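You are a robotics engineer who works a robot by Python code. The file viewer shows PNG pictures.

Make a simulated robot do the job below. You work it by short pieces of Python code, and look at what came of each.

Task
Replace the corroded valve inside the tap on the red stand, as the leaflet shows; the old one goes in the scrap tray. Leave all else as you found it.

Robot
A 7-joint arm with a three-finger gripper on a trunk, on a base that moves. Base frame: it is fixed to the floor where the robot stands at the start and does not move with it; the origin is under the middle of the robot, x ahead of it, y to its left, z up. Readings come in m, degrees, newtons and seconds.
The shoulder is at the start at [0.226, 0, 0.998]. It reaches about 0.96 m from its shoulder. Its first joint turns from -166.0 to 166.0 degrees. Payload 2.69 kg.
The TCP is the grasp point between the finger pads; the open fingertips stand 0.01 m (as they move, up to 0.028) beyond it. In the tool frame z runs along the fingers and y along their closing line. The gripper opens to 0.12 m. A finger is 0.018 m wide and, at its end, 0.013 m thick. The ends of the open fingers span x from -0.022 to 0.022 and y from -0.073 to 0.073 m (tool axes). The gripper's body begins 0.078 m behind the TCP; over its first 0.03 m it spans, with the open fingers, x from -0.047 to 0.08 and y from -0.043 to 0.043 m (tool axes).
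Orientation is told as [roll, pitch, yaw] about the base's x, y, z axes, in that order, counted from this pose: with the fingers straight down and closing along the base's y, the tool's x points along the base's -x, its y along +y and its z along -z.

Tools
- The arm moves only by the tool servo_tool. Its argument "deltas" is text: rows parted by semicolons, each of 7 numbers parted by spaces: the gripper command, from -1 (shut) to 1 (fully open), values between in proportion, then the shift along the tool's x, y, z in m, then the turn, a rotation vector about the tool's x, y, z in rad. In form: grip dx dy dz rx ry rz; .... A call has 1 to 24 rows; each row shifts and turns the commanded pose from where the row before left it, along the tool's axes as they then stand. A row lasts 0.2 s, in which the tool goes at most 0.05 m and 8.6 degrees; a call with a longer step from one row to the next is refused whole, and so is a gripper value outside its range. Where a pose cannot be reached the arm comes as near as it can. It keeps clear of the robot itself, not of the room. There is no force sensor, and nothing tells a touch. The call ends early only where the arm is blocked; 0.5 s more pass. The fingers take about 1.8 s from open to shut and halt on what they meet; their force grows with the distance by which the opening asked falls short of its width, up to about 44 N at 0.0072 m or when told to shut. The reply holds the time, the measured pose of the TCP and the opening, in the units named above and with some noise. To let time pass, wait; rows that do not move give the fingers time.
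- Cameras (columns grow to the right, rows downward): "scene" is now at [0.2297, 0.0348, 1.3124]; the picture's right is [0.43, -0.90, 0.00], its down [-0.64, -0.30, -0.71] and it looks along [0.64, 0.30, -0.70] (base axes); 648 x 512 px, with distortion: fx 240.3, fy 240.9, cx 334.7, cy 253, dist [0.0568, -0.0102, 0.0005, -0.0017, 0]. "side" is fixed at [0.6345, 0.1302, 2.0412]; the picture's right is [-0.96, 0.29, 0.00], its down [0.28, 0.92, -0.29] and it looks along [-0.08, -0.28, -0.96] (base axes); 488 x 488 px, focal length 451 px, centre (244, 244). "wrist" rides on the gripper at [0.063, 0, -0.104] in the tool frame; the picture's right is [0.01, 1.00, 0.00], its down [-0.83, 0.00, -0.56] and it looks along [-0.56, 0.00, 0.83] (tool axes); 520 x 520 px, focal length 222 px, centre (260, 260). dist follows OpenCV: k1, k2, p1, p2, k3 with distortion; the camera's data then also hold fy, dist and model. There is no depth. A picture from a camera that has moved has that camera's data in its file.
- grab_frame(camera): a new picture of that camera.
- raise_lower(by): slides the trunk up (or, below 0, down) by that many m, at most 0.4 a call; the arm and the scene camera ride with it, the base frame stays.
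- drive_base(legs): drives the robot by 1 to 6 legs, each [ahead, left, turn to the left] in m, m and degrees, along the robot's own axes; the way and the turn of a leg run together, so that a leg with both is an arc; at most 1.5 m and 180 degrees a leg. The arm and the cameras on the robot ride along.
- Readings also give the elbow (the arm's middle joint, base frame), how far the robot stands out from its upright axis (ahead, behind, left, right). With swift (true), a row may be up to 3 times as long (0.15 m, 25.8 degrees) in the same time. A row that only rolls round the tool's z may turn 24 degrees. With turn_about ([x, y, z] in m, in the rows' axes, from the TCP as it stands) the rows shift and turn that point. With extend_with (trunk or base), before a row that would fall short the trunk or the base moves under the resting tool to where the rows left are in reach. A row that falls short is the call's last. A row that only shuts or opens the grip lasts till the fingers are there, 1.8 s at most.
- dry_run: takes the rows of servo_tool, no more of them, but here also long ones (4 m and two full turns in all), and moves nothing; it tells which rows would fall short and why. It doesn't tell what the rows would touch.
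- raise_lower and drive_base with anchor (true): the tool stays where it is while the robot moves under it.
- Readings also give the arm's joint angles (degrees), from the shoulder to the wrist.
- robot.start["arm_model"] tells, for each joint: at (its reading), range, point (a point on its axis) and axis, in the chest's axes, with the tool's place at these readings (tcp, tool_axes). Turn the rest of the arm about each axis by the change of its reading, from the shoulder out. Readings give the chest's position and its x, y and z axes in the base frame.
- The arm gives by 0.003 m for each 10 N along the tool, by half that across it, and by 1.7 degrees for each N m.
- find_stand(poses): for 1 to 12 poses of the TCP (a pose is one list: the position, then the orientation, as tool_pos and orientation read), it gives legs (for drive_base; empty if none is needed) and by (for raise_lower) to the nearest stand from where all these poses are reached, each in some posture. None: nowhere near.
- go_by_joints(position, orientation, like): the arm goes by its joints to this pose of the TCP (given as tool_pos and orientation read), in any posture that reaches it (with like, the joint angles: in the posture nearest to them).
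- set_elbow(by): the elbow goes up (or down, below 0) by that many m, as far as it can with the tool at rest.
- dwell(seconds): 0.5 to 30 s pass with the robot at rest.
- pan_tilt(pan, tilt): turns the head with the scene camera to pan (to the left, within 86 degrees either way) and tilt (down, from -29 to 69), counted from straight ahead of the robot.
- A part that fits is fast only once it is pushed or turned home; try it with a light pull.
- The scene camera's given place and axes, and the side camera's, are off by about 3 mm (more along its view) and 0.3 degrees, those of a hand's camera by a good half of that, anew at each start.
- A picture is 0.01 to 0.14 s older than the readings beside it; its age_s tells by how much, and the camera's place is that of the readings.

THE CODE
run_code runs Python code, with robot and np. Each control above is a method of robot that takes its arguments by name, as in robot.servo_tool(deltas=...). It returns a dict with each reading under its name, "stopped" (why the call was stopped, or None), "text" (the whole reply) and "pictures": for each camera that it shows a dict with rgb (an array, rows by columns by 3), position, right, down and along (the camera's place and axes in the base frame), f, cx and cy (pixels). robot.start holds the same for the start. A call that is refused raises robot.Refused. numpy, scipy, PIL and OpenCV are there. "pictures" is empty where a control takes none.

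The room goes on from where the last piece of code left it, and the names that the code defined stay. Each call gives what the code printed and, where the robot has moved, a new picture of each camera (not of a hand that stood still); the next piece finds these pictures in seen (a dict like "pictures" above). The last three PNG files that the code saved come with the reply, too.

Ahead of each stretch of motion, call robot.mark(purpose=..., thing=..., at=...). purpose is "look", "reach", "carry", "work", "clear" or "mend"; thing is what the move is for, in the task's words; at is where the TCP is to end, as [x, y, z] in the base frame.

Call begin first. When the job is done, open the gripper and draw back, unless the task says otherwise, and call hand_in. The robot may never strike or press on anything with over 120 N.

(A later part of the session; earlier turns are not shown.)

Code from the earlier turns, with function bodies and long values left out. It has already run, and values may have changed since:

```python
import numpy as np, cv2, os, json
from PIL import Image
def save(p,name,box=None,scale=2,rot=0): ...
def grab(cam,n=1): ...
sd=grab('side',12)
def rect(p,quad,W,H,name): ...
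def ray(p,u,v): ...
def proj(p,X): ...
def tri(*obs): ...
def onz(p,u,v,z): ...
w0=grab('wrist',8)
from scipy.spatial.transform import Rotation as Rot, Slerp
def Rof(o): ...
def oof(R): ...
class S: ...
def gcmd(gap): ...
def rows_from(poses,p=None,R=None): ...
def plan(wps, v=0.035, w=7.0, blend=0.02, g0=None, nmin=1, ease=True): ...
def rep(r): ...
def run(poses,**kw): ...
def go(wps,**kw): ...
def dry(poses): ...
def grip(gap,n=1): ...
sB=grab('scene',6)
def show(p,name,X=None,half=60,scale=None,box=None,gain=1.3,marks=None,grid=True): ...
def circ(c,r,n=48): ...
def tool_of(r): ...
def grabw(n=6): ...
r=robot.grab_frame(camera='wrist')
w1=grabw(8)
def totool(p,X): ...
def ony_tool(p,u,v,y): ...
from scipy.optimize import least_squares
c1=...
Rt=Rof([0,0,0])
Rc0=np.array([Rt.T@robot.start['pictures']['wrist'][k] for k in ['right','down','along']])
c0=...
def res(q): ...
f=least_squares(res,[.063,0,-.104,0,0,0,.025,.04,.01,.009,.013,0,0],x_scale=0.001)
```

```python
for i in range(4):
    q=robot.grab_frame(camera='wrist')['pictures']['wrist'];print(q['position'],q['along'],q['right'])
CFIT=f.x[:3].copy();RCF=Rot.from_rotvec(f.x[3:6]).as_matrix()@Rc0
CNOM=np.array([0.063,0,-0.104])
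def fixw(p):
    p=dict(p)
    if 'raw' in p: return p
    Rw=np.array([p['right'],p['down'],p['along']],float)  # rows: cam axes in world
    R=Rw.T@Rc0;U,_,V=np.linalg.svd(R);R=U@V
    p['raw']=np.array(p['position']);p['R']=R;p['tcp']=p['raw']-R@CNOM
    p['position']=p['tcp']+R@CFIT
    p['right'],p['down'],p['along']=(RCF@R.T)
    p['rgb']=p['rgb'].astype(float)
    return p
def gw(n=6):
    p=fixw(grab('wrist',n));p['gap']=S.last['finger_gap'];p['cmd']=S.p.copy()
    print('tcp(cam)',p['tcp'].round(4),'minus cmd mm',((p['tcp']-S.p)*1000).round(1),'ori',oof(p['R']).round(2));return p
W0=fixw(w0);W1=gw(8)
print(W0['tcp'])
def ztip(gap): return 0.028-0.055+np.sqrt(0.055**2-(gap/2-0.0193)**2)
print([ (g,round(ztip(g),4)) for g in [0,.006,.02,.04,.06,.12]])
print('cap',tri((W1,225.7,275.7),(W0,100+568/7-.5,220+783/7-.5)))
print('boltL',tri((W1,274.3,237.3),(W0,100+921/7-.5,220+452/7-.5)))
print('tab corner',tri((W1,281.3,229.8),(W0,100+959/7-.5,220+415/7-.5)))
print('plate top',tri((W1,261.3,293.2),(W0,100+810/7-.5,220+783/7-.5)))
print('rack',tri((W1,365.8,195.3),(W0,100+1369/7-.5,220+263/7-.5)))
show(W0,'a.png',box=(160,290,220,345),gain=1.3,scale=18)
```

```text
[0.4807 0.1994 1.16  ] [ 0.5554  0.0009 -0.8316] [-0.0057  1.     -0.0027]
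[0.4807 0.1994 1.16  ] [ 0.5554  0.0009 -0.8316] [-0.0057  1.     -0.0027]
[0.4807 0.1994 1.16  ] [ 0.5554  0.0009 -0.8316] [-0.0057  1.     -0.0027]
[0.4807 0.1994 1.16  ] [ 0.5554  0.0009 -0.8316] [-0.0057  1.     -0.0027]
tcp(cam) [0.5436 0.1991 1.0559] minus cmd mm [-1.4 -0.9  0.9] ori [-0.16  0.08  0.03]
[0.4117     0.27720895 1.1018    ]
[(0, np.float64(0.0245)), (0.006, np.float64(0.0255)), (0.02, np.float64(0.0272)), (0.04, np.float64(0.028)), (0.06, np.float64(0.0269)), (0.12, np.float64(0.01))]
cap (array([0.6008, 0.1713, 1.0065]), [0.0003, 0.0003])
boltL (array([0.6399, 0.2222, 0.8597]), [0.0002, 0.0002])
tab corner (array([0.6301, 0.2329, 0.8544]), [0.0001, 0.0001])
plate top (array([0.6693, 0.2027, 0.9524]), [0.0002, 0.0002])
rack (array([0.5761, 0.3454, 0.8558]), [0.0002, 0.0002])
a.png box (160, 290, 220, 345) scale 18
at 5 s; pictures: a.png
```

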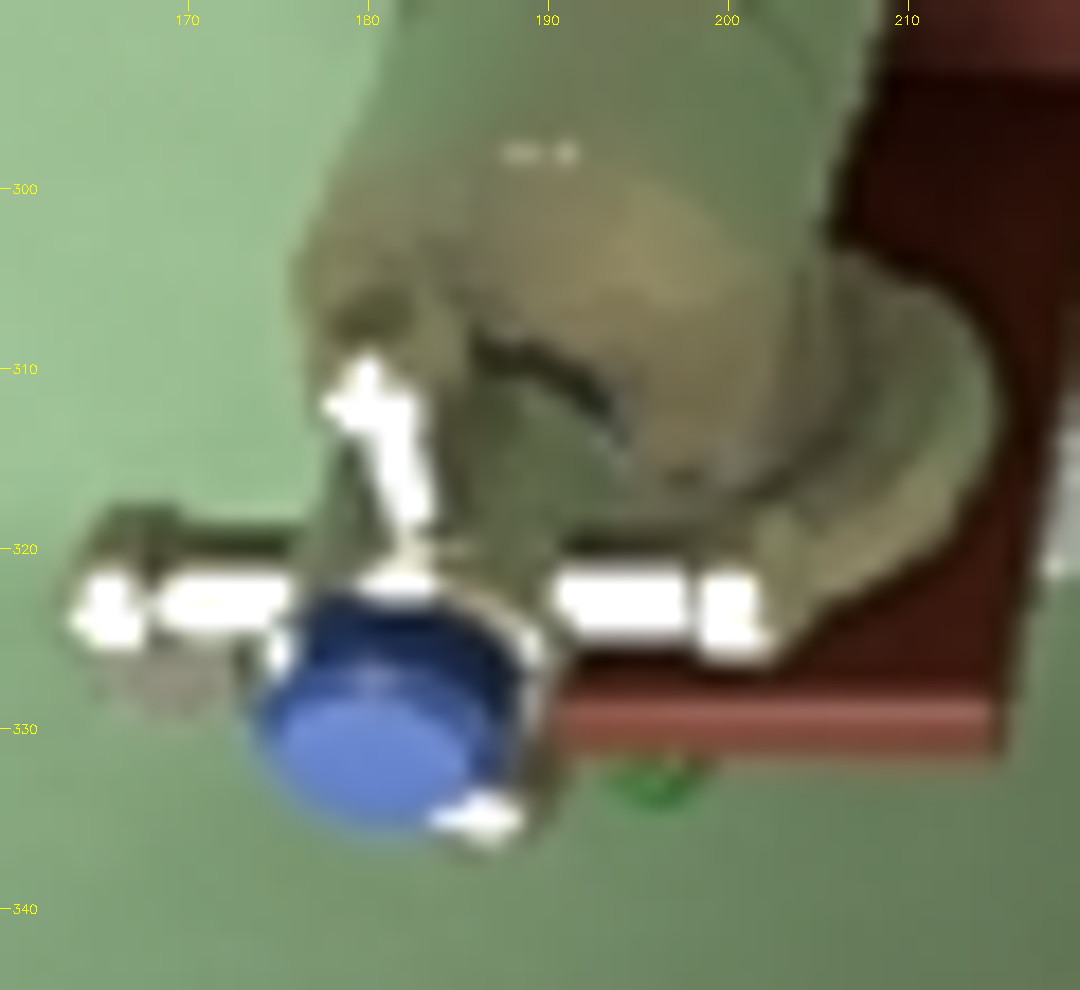

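```python
robot.mark(purpose="reach", thing="blue cap of the tap", at=[0.602,0.172,1.027])
go([([0.602,0.172,1.044],None,0.036)],v=0.025)
W2=gw(8);sB=grab('scene',6)
show(W2,'a.png',[0.601,0.171,0.99],half=55)
show(sB,'b.png',[0.604,0.172,0.99],half=40,gain=1.7)
```

```text
t 6.1 pos [0.6021, 0.1728, 1.0432] ori [0.0, 0.1, 0.1] gap 0.0353 | err mm [ 0.1  0.8 -0.8] | elbow [0.5227, -0.1504, 1.1413] q [32.7, 110.6, -62.3, 103.8, -61.6, 109.7, -98.7] chest z 0.999  
tcp(cam) [0.6008 0.1718 1.0445] minus cmd mm [-1.2 -0.2  0.5] ori [ 0.05  0.2  -0.  ]
a.png box (202, 156, 312, 266) scale 10
b.png box (243, 206, 323, 286) scale 15
at 6 s; pictures: scene, wrist, side, a.png, b.png
```

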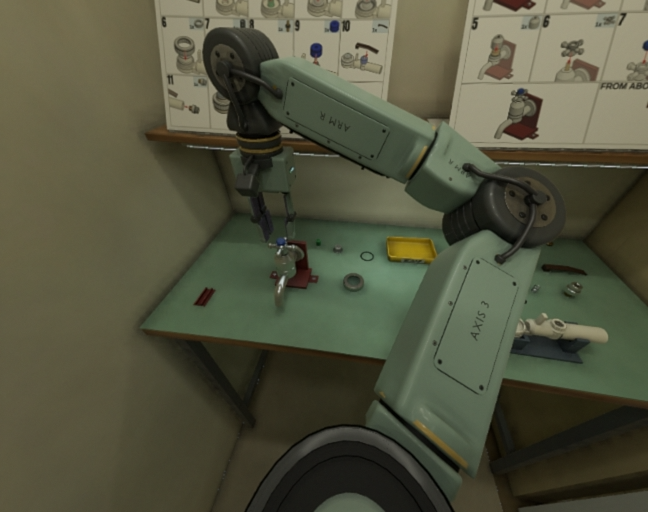

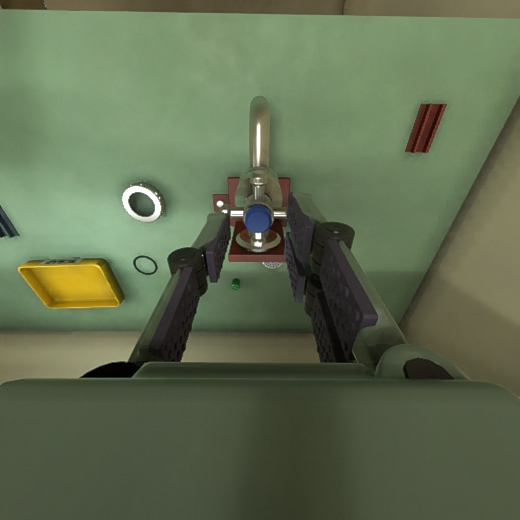

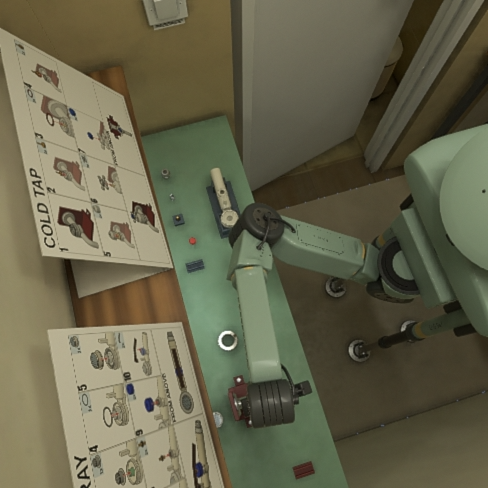

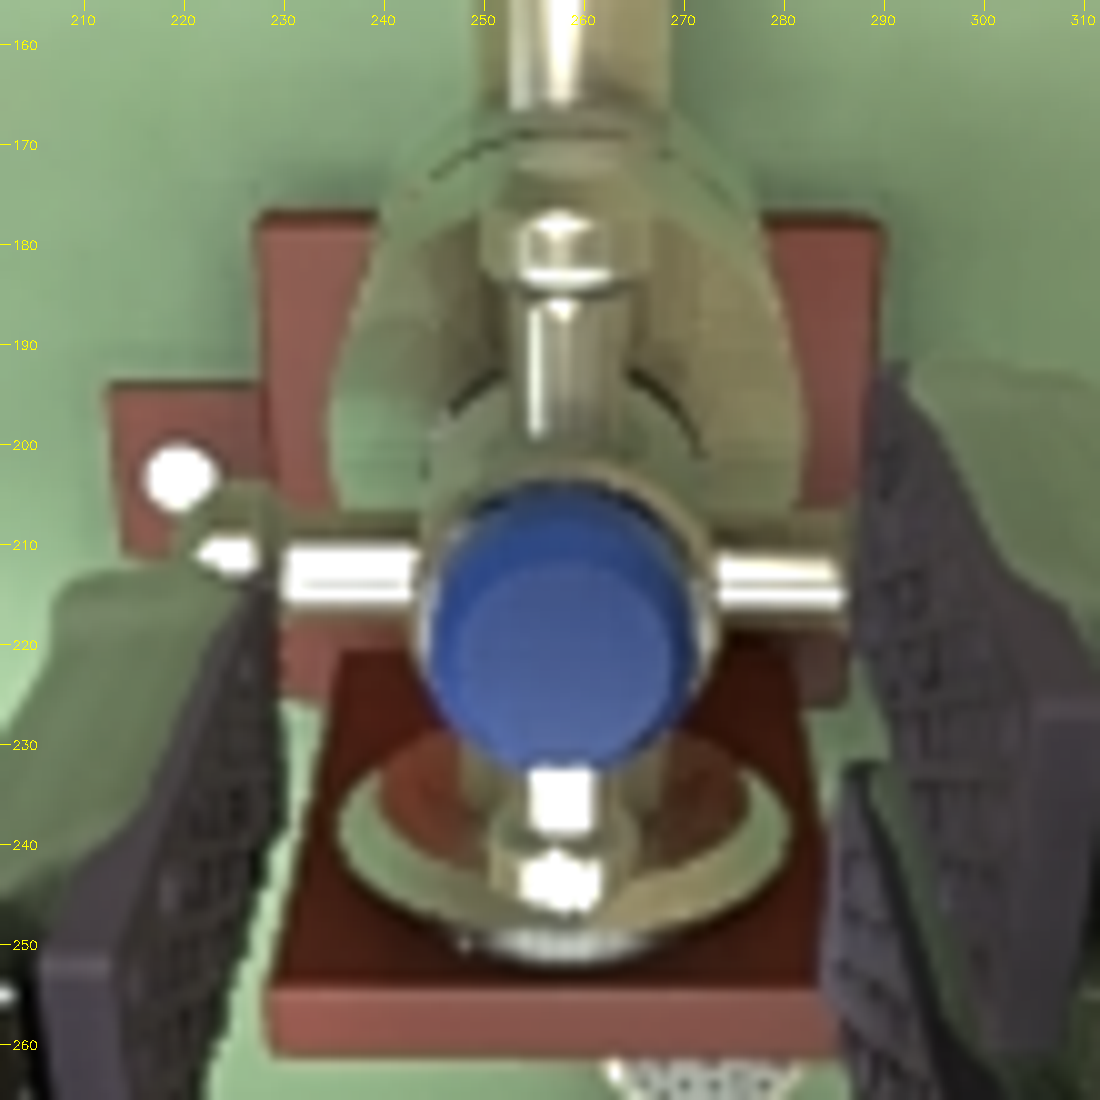

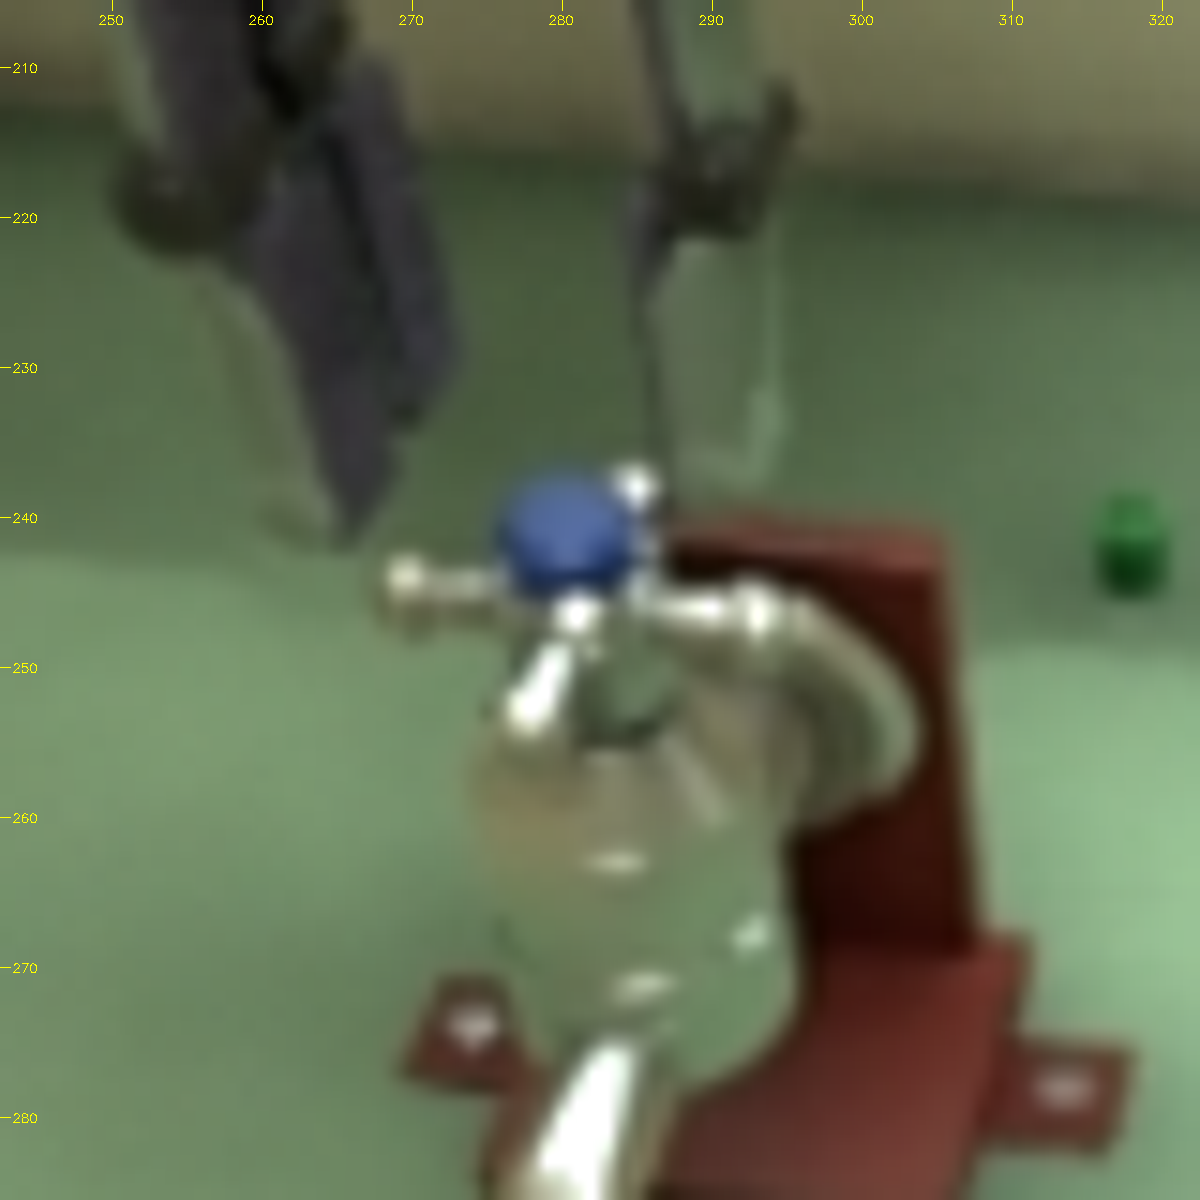

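```python
print('cap',tri((W1,225.7,275.7),(W0,180.5,332.0),(W2,257.7,222.3)), tri((W1,225.7,275.7),(W2,257.7,222.3)))
print('plate top -y',tri((W1,211,293.2),(W2,228.8,261)))
print('plate top front -y',tri((W1,210.7,287.7),(W2,228.3,254.3)))
print('ball -y',tri((W1,203,264.5),(W2,224.3,209.5),(W0,166.3,321.5)))
print('ball front',tri((W1,226.6,242),(W2,258.2,179),(W0,180.3,310)))
AX=np.array([0.6012,0.1713])
def C(z,r): return circ([AX[0],AX[1],z],r)
mk=[C(1.0062,.0083),C(1.0035,.010),C(0.998,.010),C(0.997,.011)]
show(W2,'a.png',[0.601,0.171,1.0],half=30,marks=mk)
show(W1,'b.png',[0.601,0.171,1.0],half=30,marks=mk)
show(W0,'c.png',[0.601,0.171,1.0],half=20,marks=mk)
```

```text
cap (array([0.6018, 0.1712, 1.0066]), [0.001, 0.0004, 0.0007]) (array([0.6035, 0.1709, 1.0033]), [0.0007, 0.0007])
plate top -y (array([0.6715, 0.1402, 0.9512]), [0.0003, 0.0003])
plate top front -y (array([0.6651, 0.1398, 0.948 ]), [0.0002, 0.0002])
ball -y (array([0.5994, 0.1473, 0.9912]), [0.0009, 0.0005, 0.0004])
ball front (array([0.5771, 0.1713, 0.99  ]), [0.0006, 0.0007, 0.0006])
a.png box (227, 186, 287, 246) scale 20
b.png box (196, 241, 256, 301) scale 20
c.png box (161, 307, 201, 347) scale 30
at 6 s; pictures: a.png, b.png, c.png
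```

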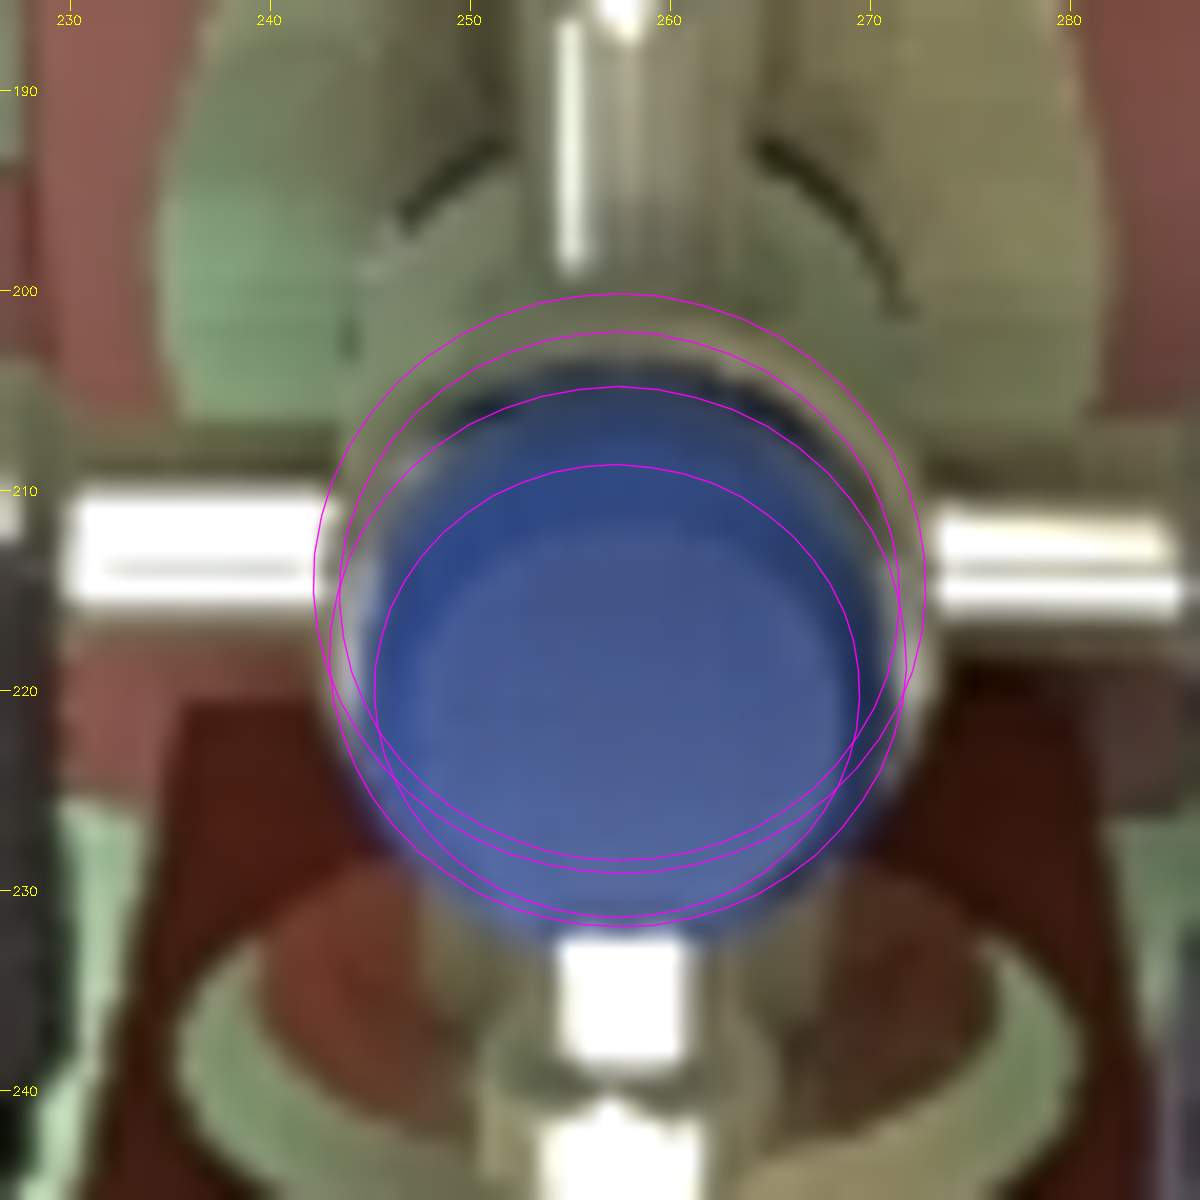

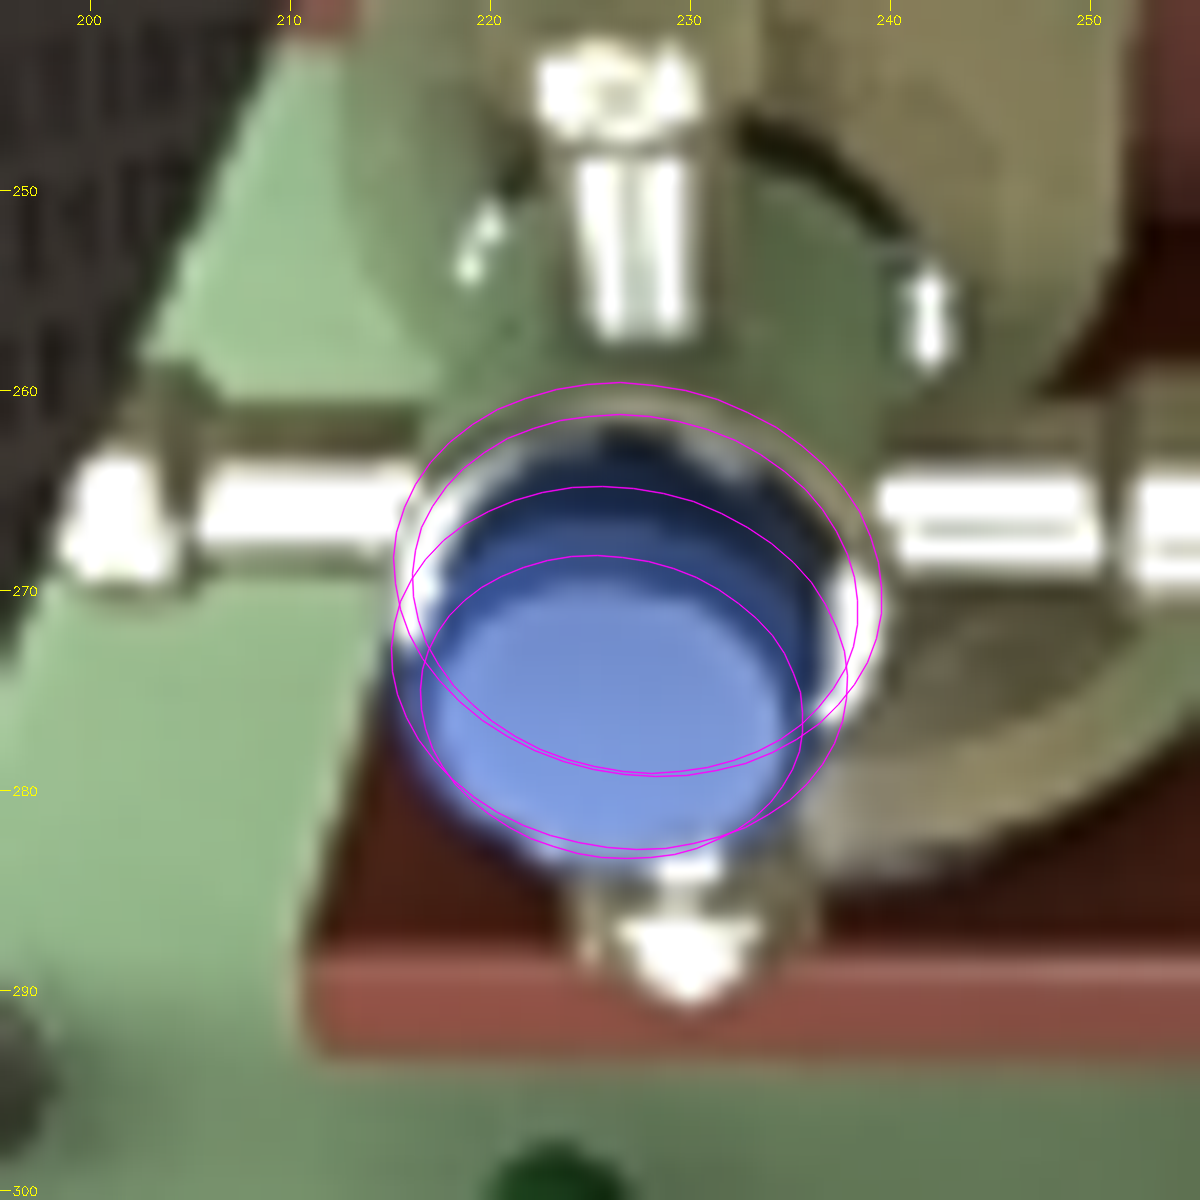

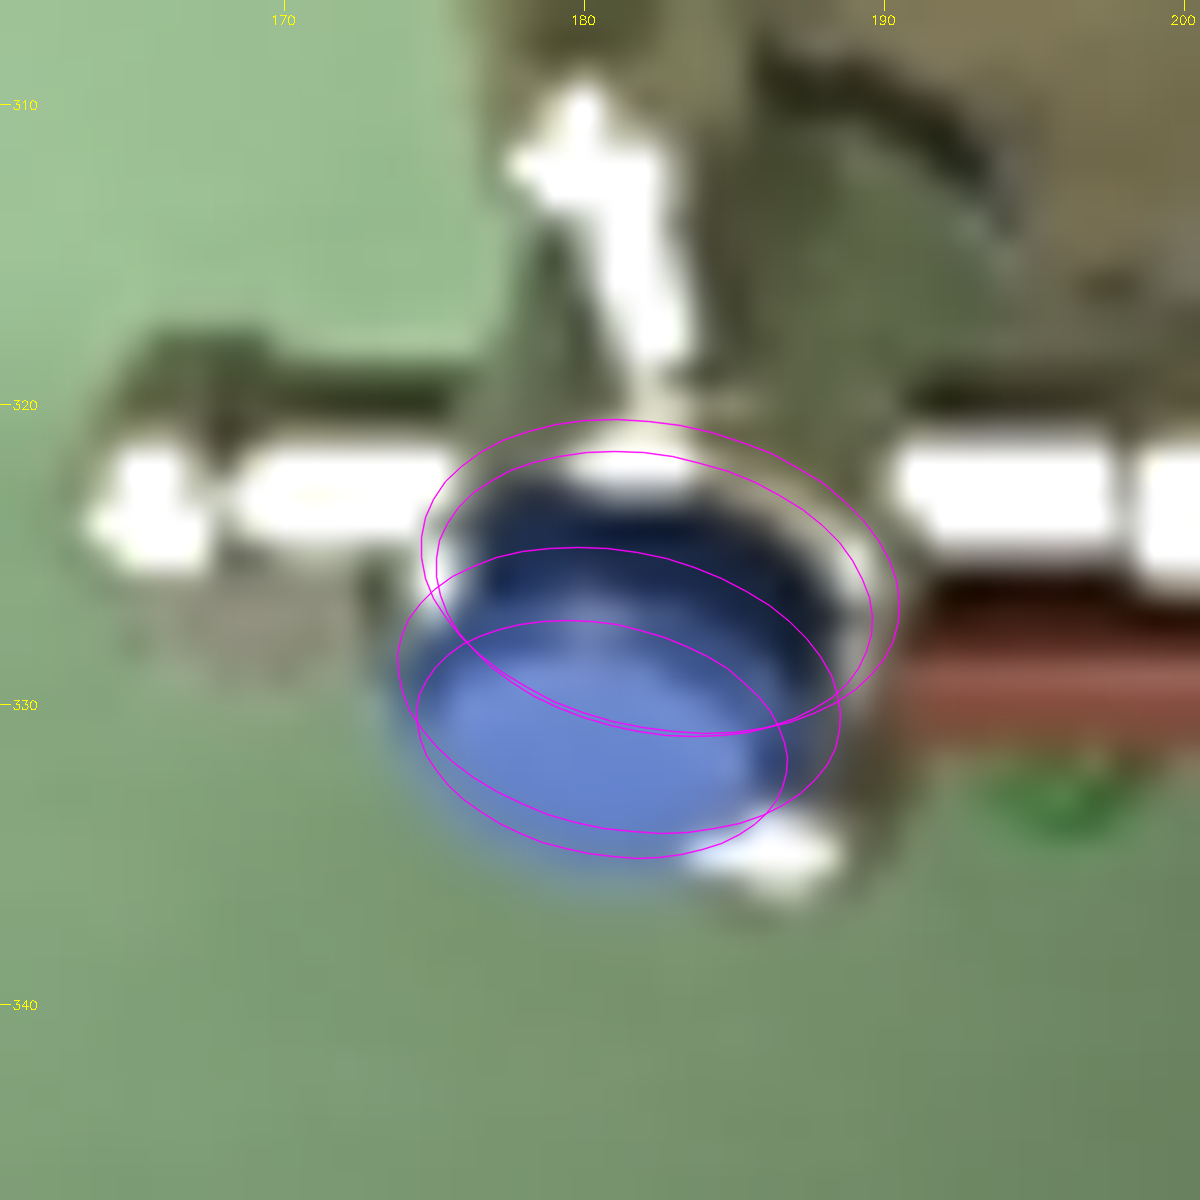

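```python
pts={'baseN+':[0.6125,0.2075,0.859],'baseN-':[0.6125,0.135,0.859],'tabN-':[0.63,0.11,0.8545],'rackN-':[0.528,0.3454,0.854],'rackN+':[0.528,0.375,0.854],'rackF-':[0.5761,0.3454,0.854],'tblN+':[0.462,0.447,0.852],'green':[0.80,0.135,0.868]}
def sheet(views,pts,name,h=8,sc=12):
    rows=[]
    for p in views:
        row=[]
        for k,X in pts.items():
            u,v=np.round(proj(p,X)).astype(int)
            pad=np.pad(np.clip(p['rgb']*1.3,0,255),((60,60),(60,60),(0,0)))
            uu,vv=np.clip([u,v],-40,560)
            c=pad[vv+60-h:vv+60+h+1,uu+60-h:uu+60+h+1].astype(np.uint8)
            c=cv2.resize(c,None,fx=sc,fy=sc,interpolation=cv2.INTER_CUBIC)
            m=(2*h+1)*sc//2;cv2.drawMarker(c,(m,m),(255,0,255),0,6,1);cv2.putText(c,f'{k} {u},{v}',(2,12),0,0.45,(255,255,0),1);c[:,-1]=0;c[-1]=0
            row.append(c)
        rows.append(np.hstack(row))
    Image.fromarray(np.vstack(rows)).save(name)
sheet([W0,W1,W2],pts,'a.png')
```

```text
at 6 s; pictures: a.png
```

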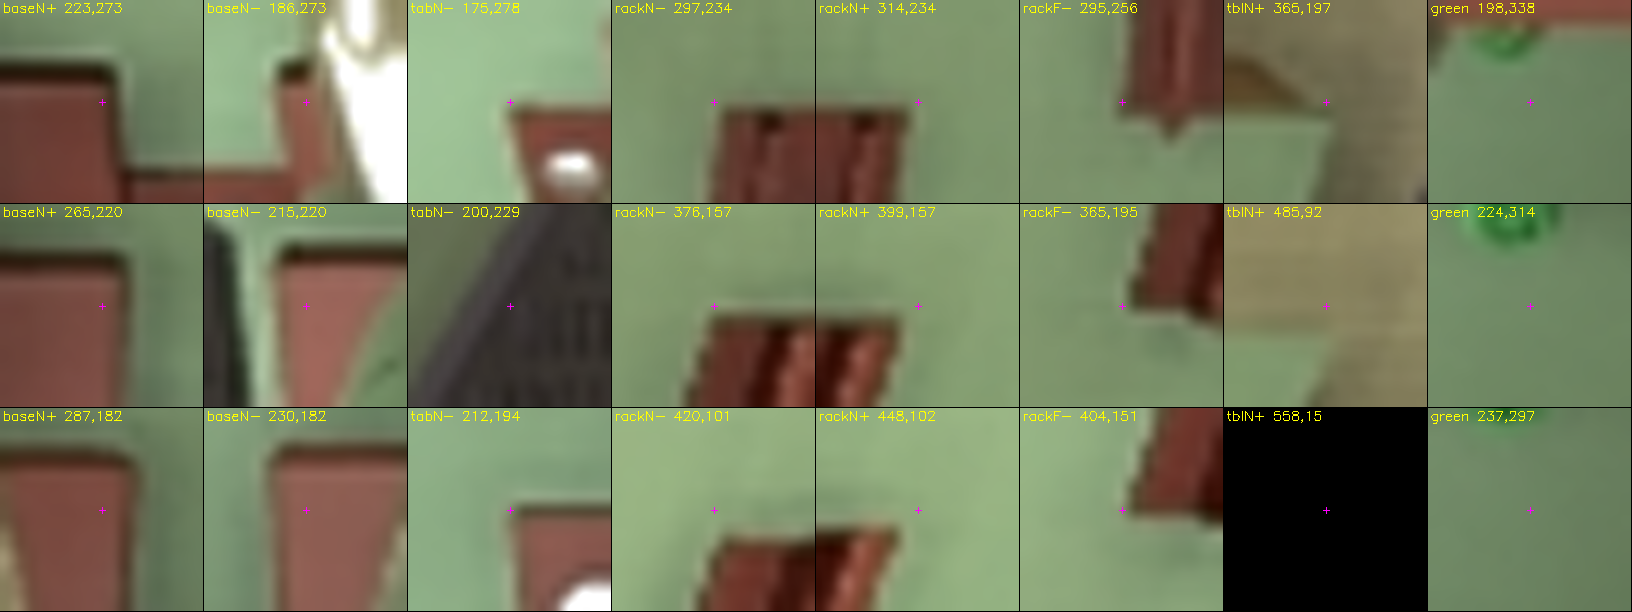

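```python
obs={'baseN+':{0:(224.2,271.3),1:(267.3,217.0),2:(290.2,178.4)},'baseN-':{0:(183.4,271.3),1:(212.3,216.6),2:(226.8,178.0)},'tabN-':{0:(174.8,278.4),2:(212,194)},
'rackN-':{0:(297.7,234.5),1:(375.8,158),2:(420.7,103.5)},'rackN+':{0:(313.4,234.6),1:(397.8,158.1),2:(446.7,103.7)},'rackF-':{0:(294.8,257.2),1:(365.3,195.3),2:(404.2,151.4)},'tblN+':{0:(365.8,198.3),1:(486,94.5)},
'cap':{0:(180.4,332.0),1:(225.9,276.3),2:(257.9,222.0)},'plB-':{1:(211,293.2),2:(228.8,261)},'plF-':{1:(210.7,287.9),2:(228.3,254.4)},'plB+':{0:(215.2,331.5),1:(261.3,293.3)},'tab+':{0:(236.5,278.8),1:(281.3,229.8)}}
def ba(views,obs,st=0.0003,sr=0.0005):
    ks=list(obs);X0=np.array([tri(*[(views[i],*uv) for i,uv in obs[k].items()])[0] for k in ks]);n=len(views)
    def res(q):
        dr=q[:3];out=list(dr/0.003);X=q[3+6*n:].reshape(-1,3)
        for i,p in enumerate(views):
            t=q[3+6*i:6+6*i];w=q[6+6*i:9+6*i];out+=list(t/st)+list(w/sr)
            Rw=Rot.from_rotvec(dr+w).as_matrix()@np.array([p['right'],p['down'],p['along']])
            for j,k in enumerate(ks):
                if i in obs[k]:
                    c=Rw@(X[j]-p['position']-t);out+=list((260+221.9*c[:2]/c[2]-obs[k][i])/0.3)
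        return np.array(out)
    f=least_squares(res,np.r_[np.zeros(3+6*n),X0.ravel()],x_scale=0.001)
    cov=np.linalg.inv(f.jac.T@f.jac);sd_=np.sqrt(np.diag(cov))
    print('drot deg',np.degrees(f.x[:3]).round(2),np.degrees(sd_[:3]).round(2),'chi',np.sqrt(np.mean(f.fun**2)).round(2));print((f.x[3:3+6*n].reshape(n,6)*1000).round(2))
    for j,k in enumerate(ks): print(k,f.x[3+6*n+3*j:][:3].round(4),(sd_[3+6*n+3*j:][:3]*1000).round(1))
    return f
fb=ba([W0,W1,W2],obs)
```

```text
drot deg [ 0.   -0.04  0.03] [0.15 0.14 0.14] chi 0.33
[[-0.06  0.01 -0.05 -0.08  0.    0.07]
 [ 0.27  0.1   0.2   0.18 -0.02 -0.16]
 [-0.21 -0.11 -0.15 -0.09 -0.    0.12]]
baseN+ [0.6077 0.2111 0.8597] [0.9 1.  1.8]
baseN- [0.6078 0.1321 0.8602] [0.9 1.  2. ]
tabN- [0.6292 0.1102 0.8558] [1.1 1.1 2.3]
rackN- [0.5295 0.3461 0.8543] [1.  1.1 1.2]
rackN+ [0.5294 0.3738 0.8548] [1.  1.2 1.2]
rackF- [0.5765 0.3452 0.8553] [1.  1.2 1.4]
tblN+ [0.4641 0.4488 0.8534] [1.1 1.3 1.4]
cap [0.6017 0.1715 1.007 ] [0.7 0.5 1.2]
plB- [0.6699 0.1409 0.9534] [2.1 0.9 2.9]
plF- [0.6633 0.1406 0.9509] [2.  0.9 2.9]
plB+ [0.6704 0.203  0.9519] [2.  0.8 2.3]
tab+ [0.6309 0.2332 0.8535] [1.6 1.  2.6]
at 6 s; pictures: none, as the robot has not moved
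```

```python
AX=np.array([0.6017,0.1715])
go([([0.6029,0.1717,1.0268],None,0.028)],v=0.008)
grip(0.010)
W3=gw(6)
show(W3,'a.png',[0.6017,0.1715,1.0],half=45,marks=[C(1.007,.0073),C(0.999,.0093)])
```

```text
t 7.8 pos [0.6042, 0.172, 1.0259] ori [0.0, 0.0, 0.1] gap 0.0276 | err mm [ 1.3  0.3 -0.9] | elbow [0.5231, -0.1578, 1.1338] q [33.1, 109.1, -63.5, 105.8, -63.0, 108.4, -98.4] chest z 0.999  
t 8.8 pos [0.604, 0.1713, 1.026] ori [0.0, 0.0, 0.1] gap 0.0183 | err mm [ 1.1 -0.4 -0.8] | elbow [0.5243, -0.1548, 1.1347] q [33.0, 109.2, -63.5, 105.7, -63.0, 108.5, -98.5] chest z 0.999  
tcp(cam) [0.6041 0.1701 1.0273] minus cmd mm [ 1.2 -1.6  0.5] ori [-0.03  0.01  0.1 ]
a.png box (215, 178, 305, 268) scale 13
at 9 s; pictures: scene, wrist, side, a.png
```

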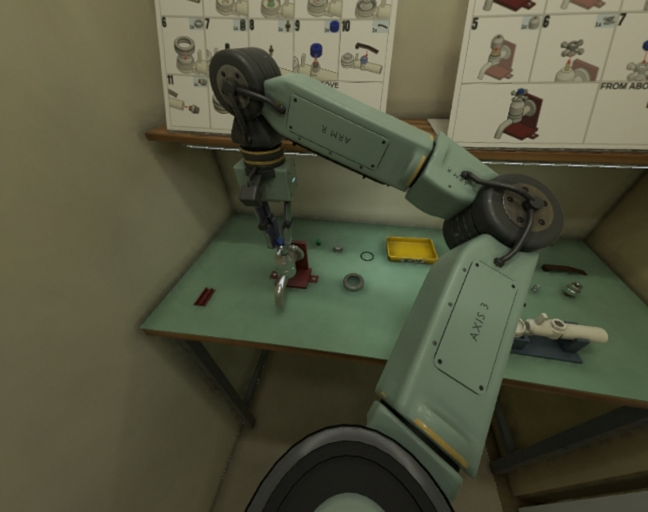

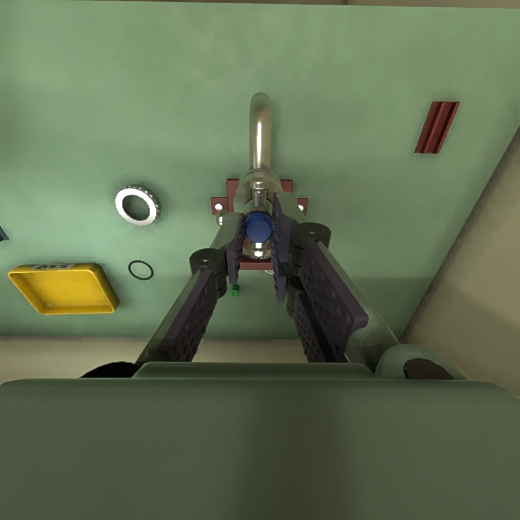

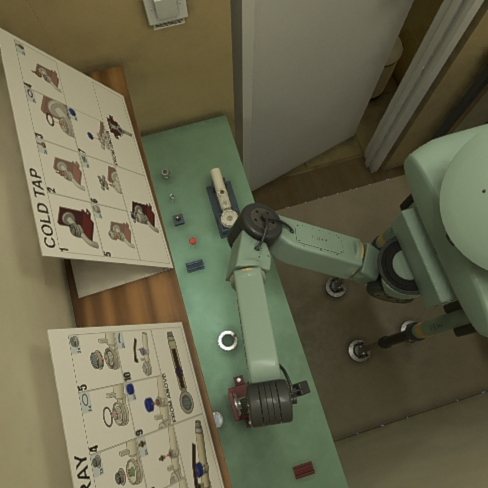

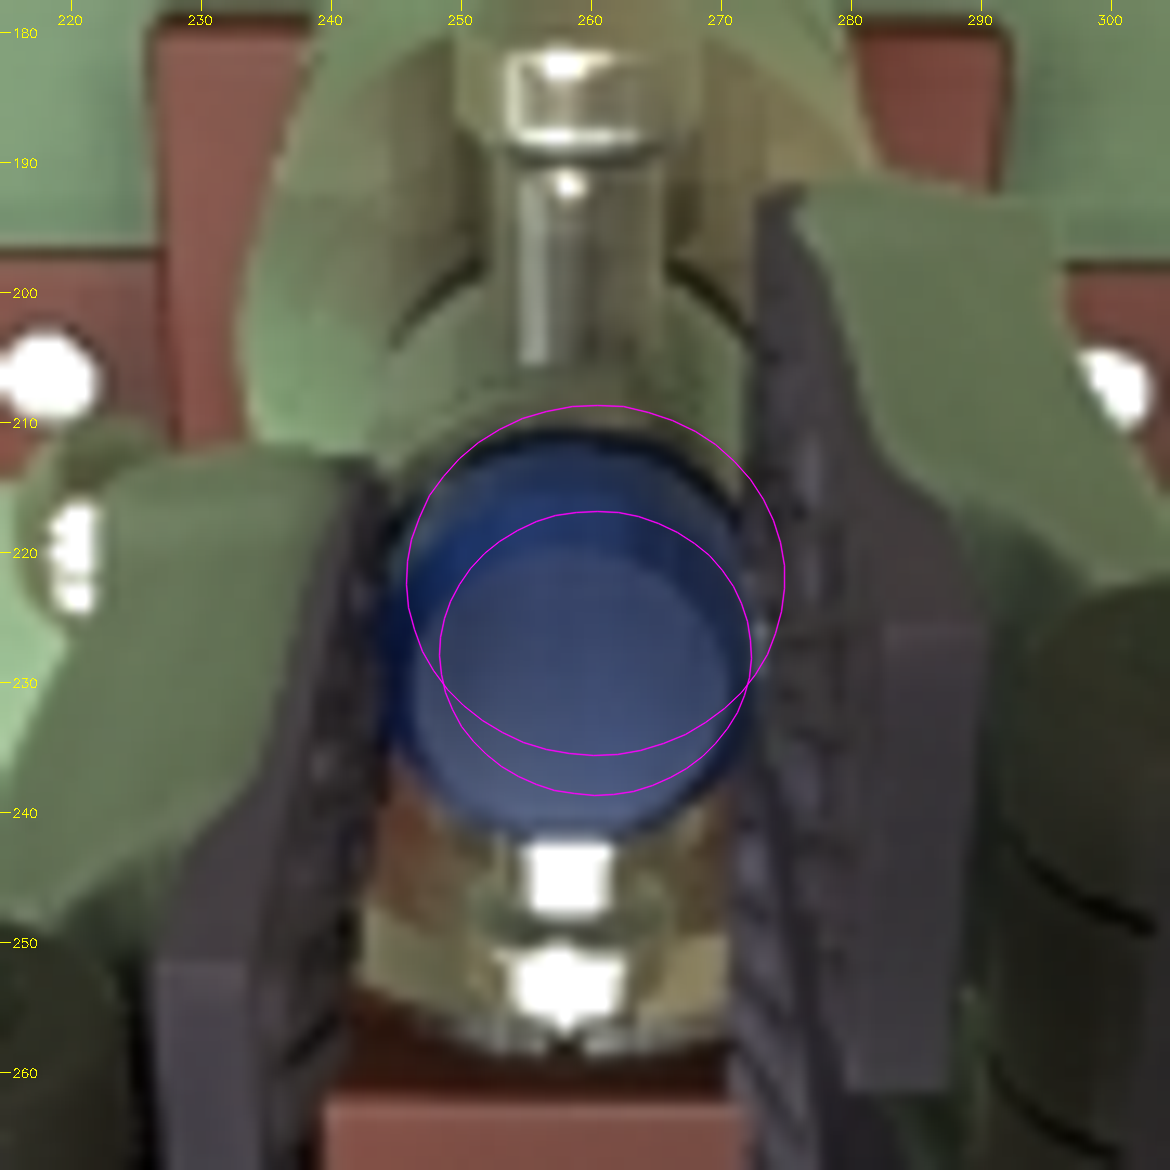

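```python
W0['cmd']=np.array(robot.start['tool_pos'])
OFF=np.array([-0.0004,-0.001,0.0006])
def cmdcam(p,off=None,R=None):
    q=dict(p);R=p['R'] if R is None else R
    q['tcp']=p['cmd']+(OFF if off is None else off);q['position']=q['tcp']+R@CFIT;q['right'],q['down'],q['along']=(RCF@R.T);return q
V=[cmdcam(p) for p in [W0,W1,W2,W3]]
pts={'baseN+':[0.6077,0.2111,0.8597],'baseN-':[0.6078,0.1321,0.8602],'tabN-':[0.6292,0.1102,0.8558],'tab+':[0.6309,0.2332,0.8535],'rackN-':[0.5295,0.3461,0.8543],'rackN+':[0.5294,0.3738,0.8548],'rackF-':[0.5765,0.3452,0.8553]}
sheet([W3,V[3]],pts,'a.png',h=6,sc=16)
```

```text
at 9 s; pictures: a.png
```

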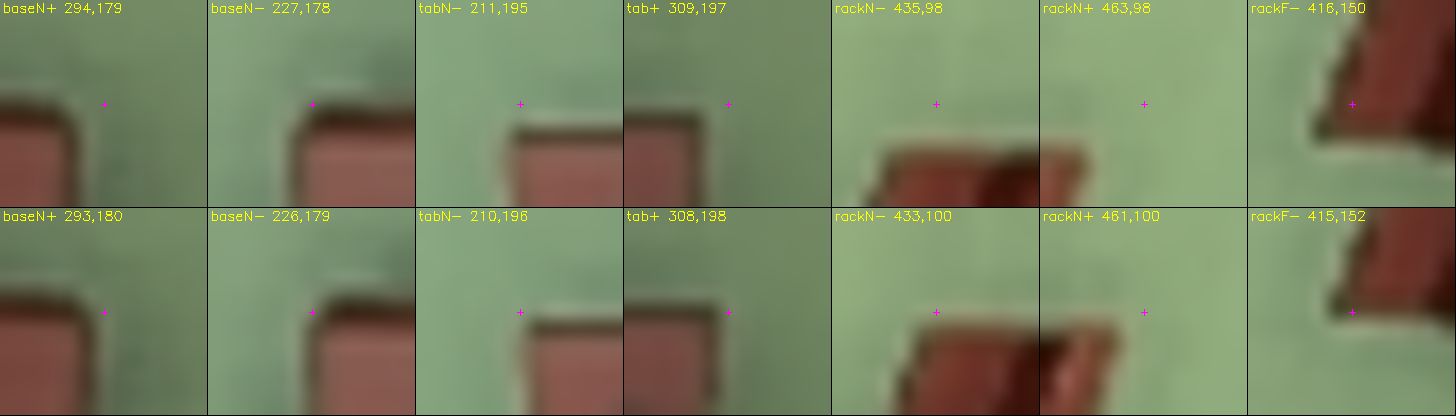

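```python
for k,uv in {'baseN+':(292.4,180.1),'baseN-':(226,179.4),'tabN-':(210.4,196.7),'tab+':(307.5,197.9),'rackN-':(431.9,100.8),'rackN+':(459.6,100.8),'rackF-':(413.6,152.4),'cap':(258.4,230.3)}.items(): obs[k][3]=uv
fb=ba([W0,W1,W2,W3],obs,st=0.0008)
fb=ba(V,obs,st=0.0005)
```

```text
drot deg [ 0.01 -0.01  0.01] [0.16 0.16 0.16] chi 0.4
[[-0.23  0.19 -0.07 -0.02 -0.03  0.09]
 [ 0.82 -0.19  0.14  0.03  0.11 -0.13]
 [ 0.57 -0.59 -0.56  0.12 -0.05  0.09]
 [-1.16  0.59  0.49 -0.13 -0.04 -0.04]]
baseN+ [0.6089 0.2107 0.8579] [1.1 1.  2.1]
baseN- [0.6088 0.1314 0.8588] [1.2 1.1 2.4]
tabN- [0.6309 0.1094 0.8537] [1.3 1.2 2.6]
rackN- [0.5304 0.3466 0.8522] [1.1 1.3 1.7]
rackN+ [0.5302 0.3744 0.8528] [1.1 1.4 1.7]
rackF- [0.5778 0.3458 0.8532] [1.1 1.4 1.8]
tblN+ [0.4646 0.4498 0.8516] [1.2 1.7 1.9]
cap [0.6028 0.171  1.006 ] [1.  0.7 1.5]
plB- [0.6708 0.1403 0.9529] [2.5 1.1 3.3]
plF- [0.6642 0.14   0.9503] [2.4 1.1 3.2]
plB+ [0.6722 0.2026 0.9504] [2.3 0.9 2.5]
tab+ [0.6323 0.2328 0.8514] [1.3 1.1 2.3]
drot deg [-0.01  0.01 -0.02] [0.15 0.15 0.15] chi 0.37
[[-0.01 -0.03 -0.07 -0.    0.01  0.08]
 [-0.13 -0.01  0.26 -0.09  0.03 -0.14]
 [-0.17  0.1  -0.55  0.04 -0.09  0.1 ]
 [ 0.31 -0.06  0.36  0.05  0.05 -0.05]]
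baseN+ [0.6089 0.2106 0.8574] [0.9 1.  1.8]
baseN- [0.6088 0.1313 0.8582] [1.  1.  2.1]
tabN- [0.6309 0.1091 0.8532] [1.1 1.  2.4]
rackN- [0.5304 0.3467 0.8519] [1.  1.2 1.3]
rackN+ [0.5302 0.3745 0.8525] [1.  1.2 1.3]
rackF- [0.5778 0.3459 0.8529] [1.  1.2 1.4]
tblN+ [0.4647 0.4503 0.8508] [1.2 1.4 1.6]
cap [0.6028 0.1709 1.0057] [0.7 0.5 1.3]
plB- [0.6716 0.1399 0.9516] [2.3 0.9 3.1]
plF- [0.665  0.1396 0.9491] [2.1 0.9 3.1]
plB+ [0.6722 0.2025 0.9501] [2.1 0.8 2.3]
tab+ [0.6323 0.2328 0.851 ] [1.1 1.  2. ]
at 9 s; pictures: none, as the robot has not moved
```

```python
AX=np.array([0.6028,0.1709]);AXC=AX-OFF[:2]
def gw(n=6):
    p=fixw(grab('wrist',n));p['gap']=S.last['finger_gap'];p['cmd']=S.p.copy();p['cmdR']=S.R.copy();p['meas']=p['tcp'].copy()
    print('meas minus cmd mm',((p['tcp']-S.p-OFF)*1000).round(1),'ori',oof(p['R']).round(2));return cmdcam(p)
W0,W1,W2,W3=V
CAP_G=S.p.copy()
robot.mark(purpose="work", thing="blue cap (pull it off)", at=[0.603,0.172,1.041])
go([(S.p+[0,0,0.014],None,None)],v=0.005)
W4=gw(6);sB=grab('scene',6)
show(W4,'a.png',[0.6028,0.171,1.005],half=45,marks=[C(1.0057,.0073),C(1.0057+.014,.0073)])
show(sB,'b.png',[0.604,0.172,1.0],half=30,gain=1.9)
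```

```text
t 10.1 pos [0.6014, 0.172, 1.0406] ori [0.0, 0.0, 0.1] gap 0.0183 | err mm [-1.5  0.3 -0.2] | elbow [0.5197, -0.1535, 1.1388] q [32.8, 110.3, -62.4, 104.3, -61.9, 109.6, -98.6] chest z 0.999  
meas minus cmd mm [-0.7 -0.  -0.1] ori [0.03 0.05 0.01]
a.png box (213, 176, 303, 266) scale 13
b.png box (252, 212, 312, 272) scale 20
at 10 s; pictures: scene, wrist, side, a.png, b.png
```

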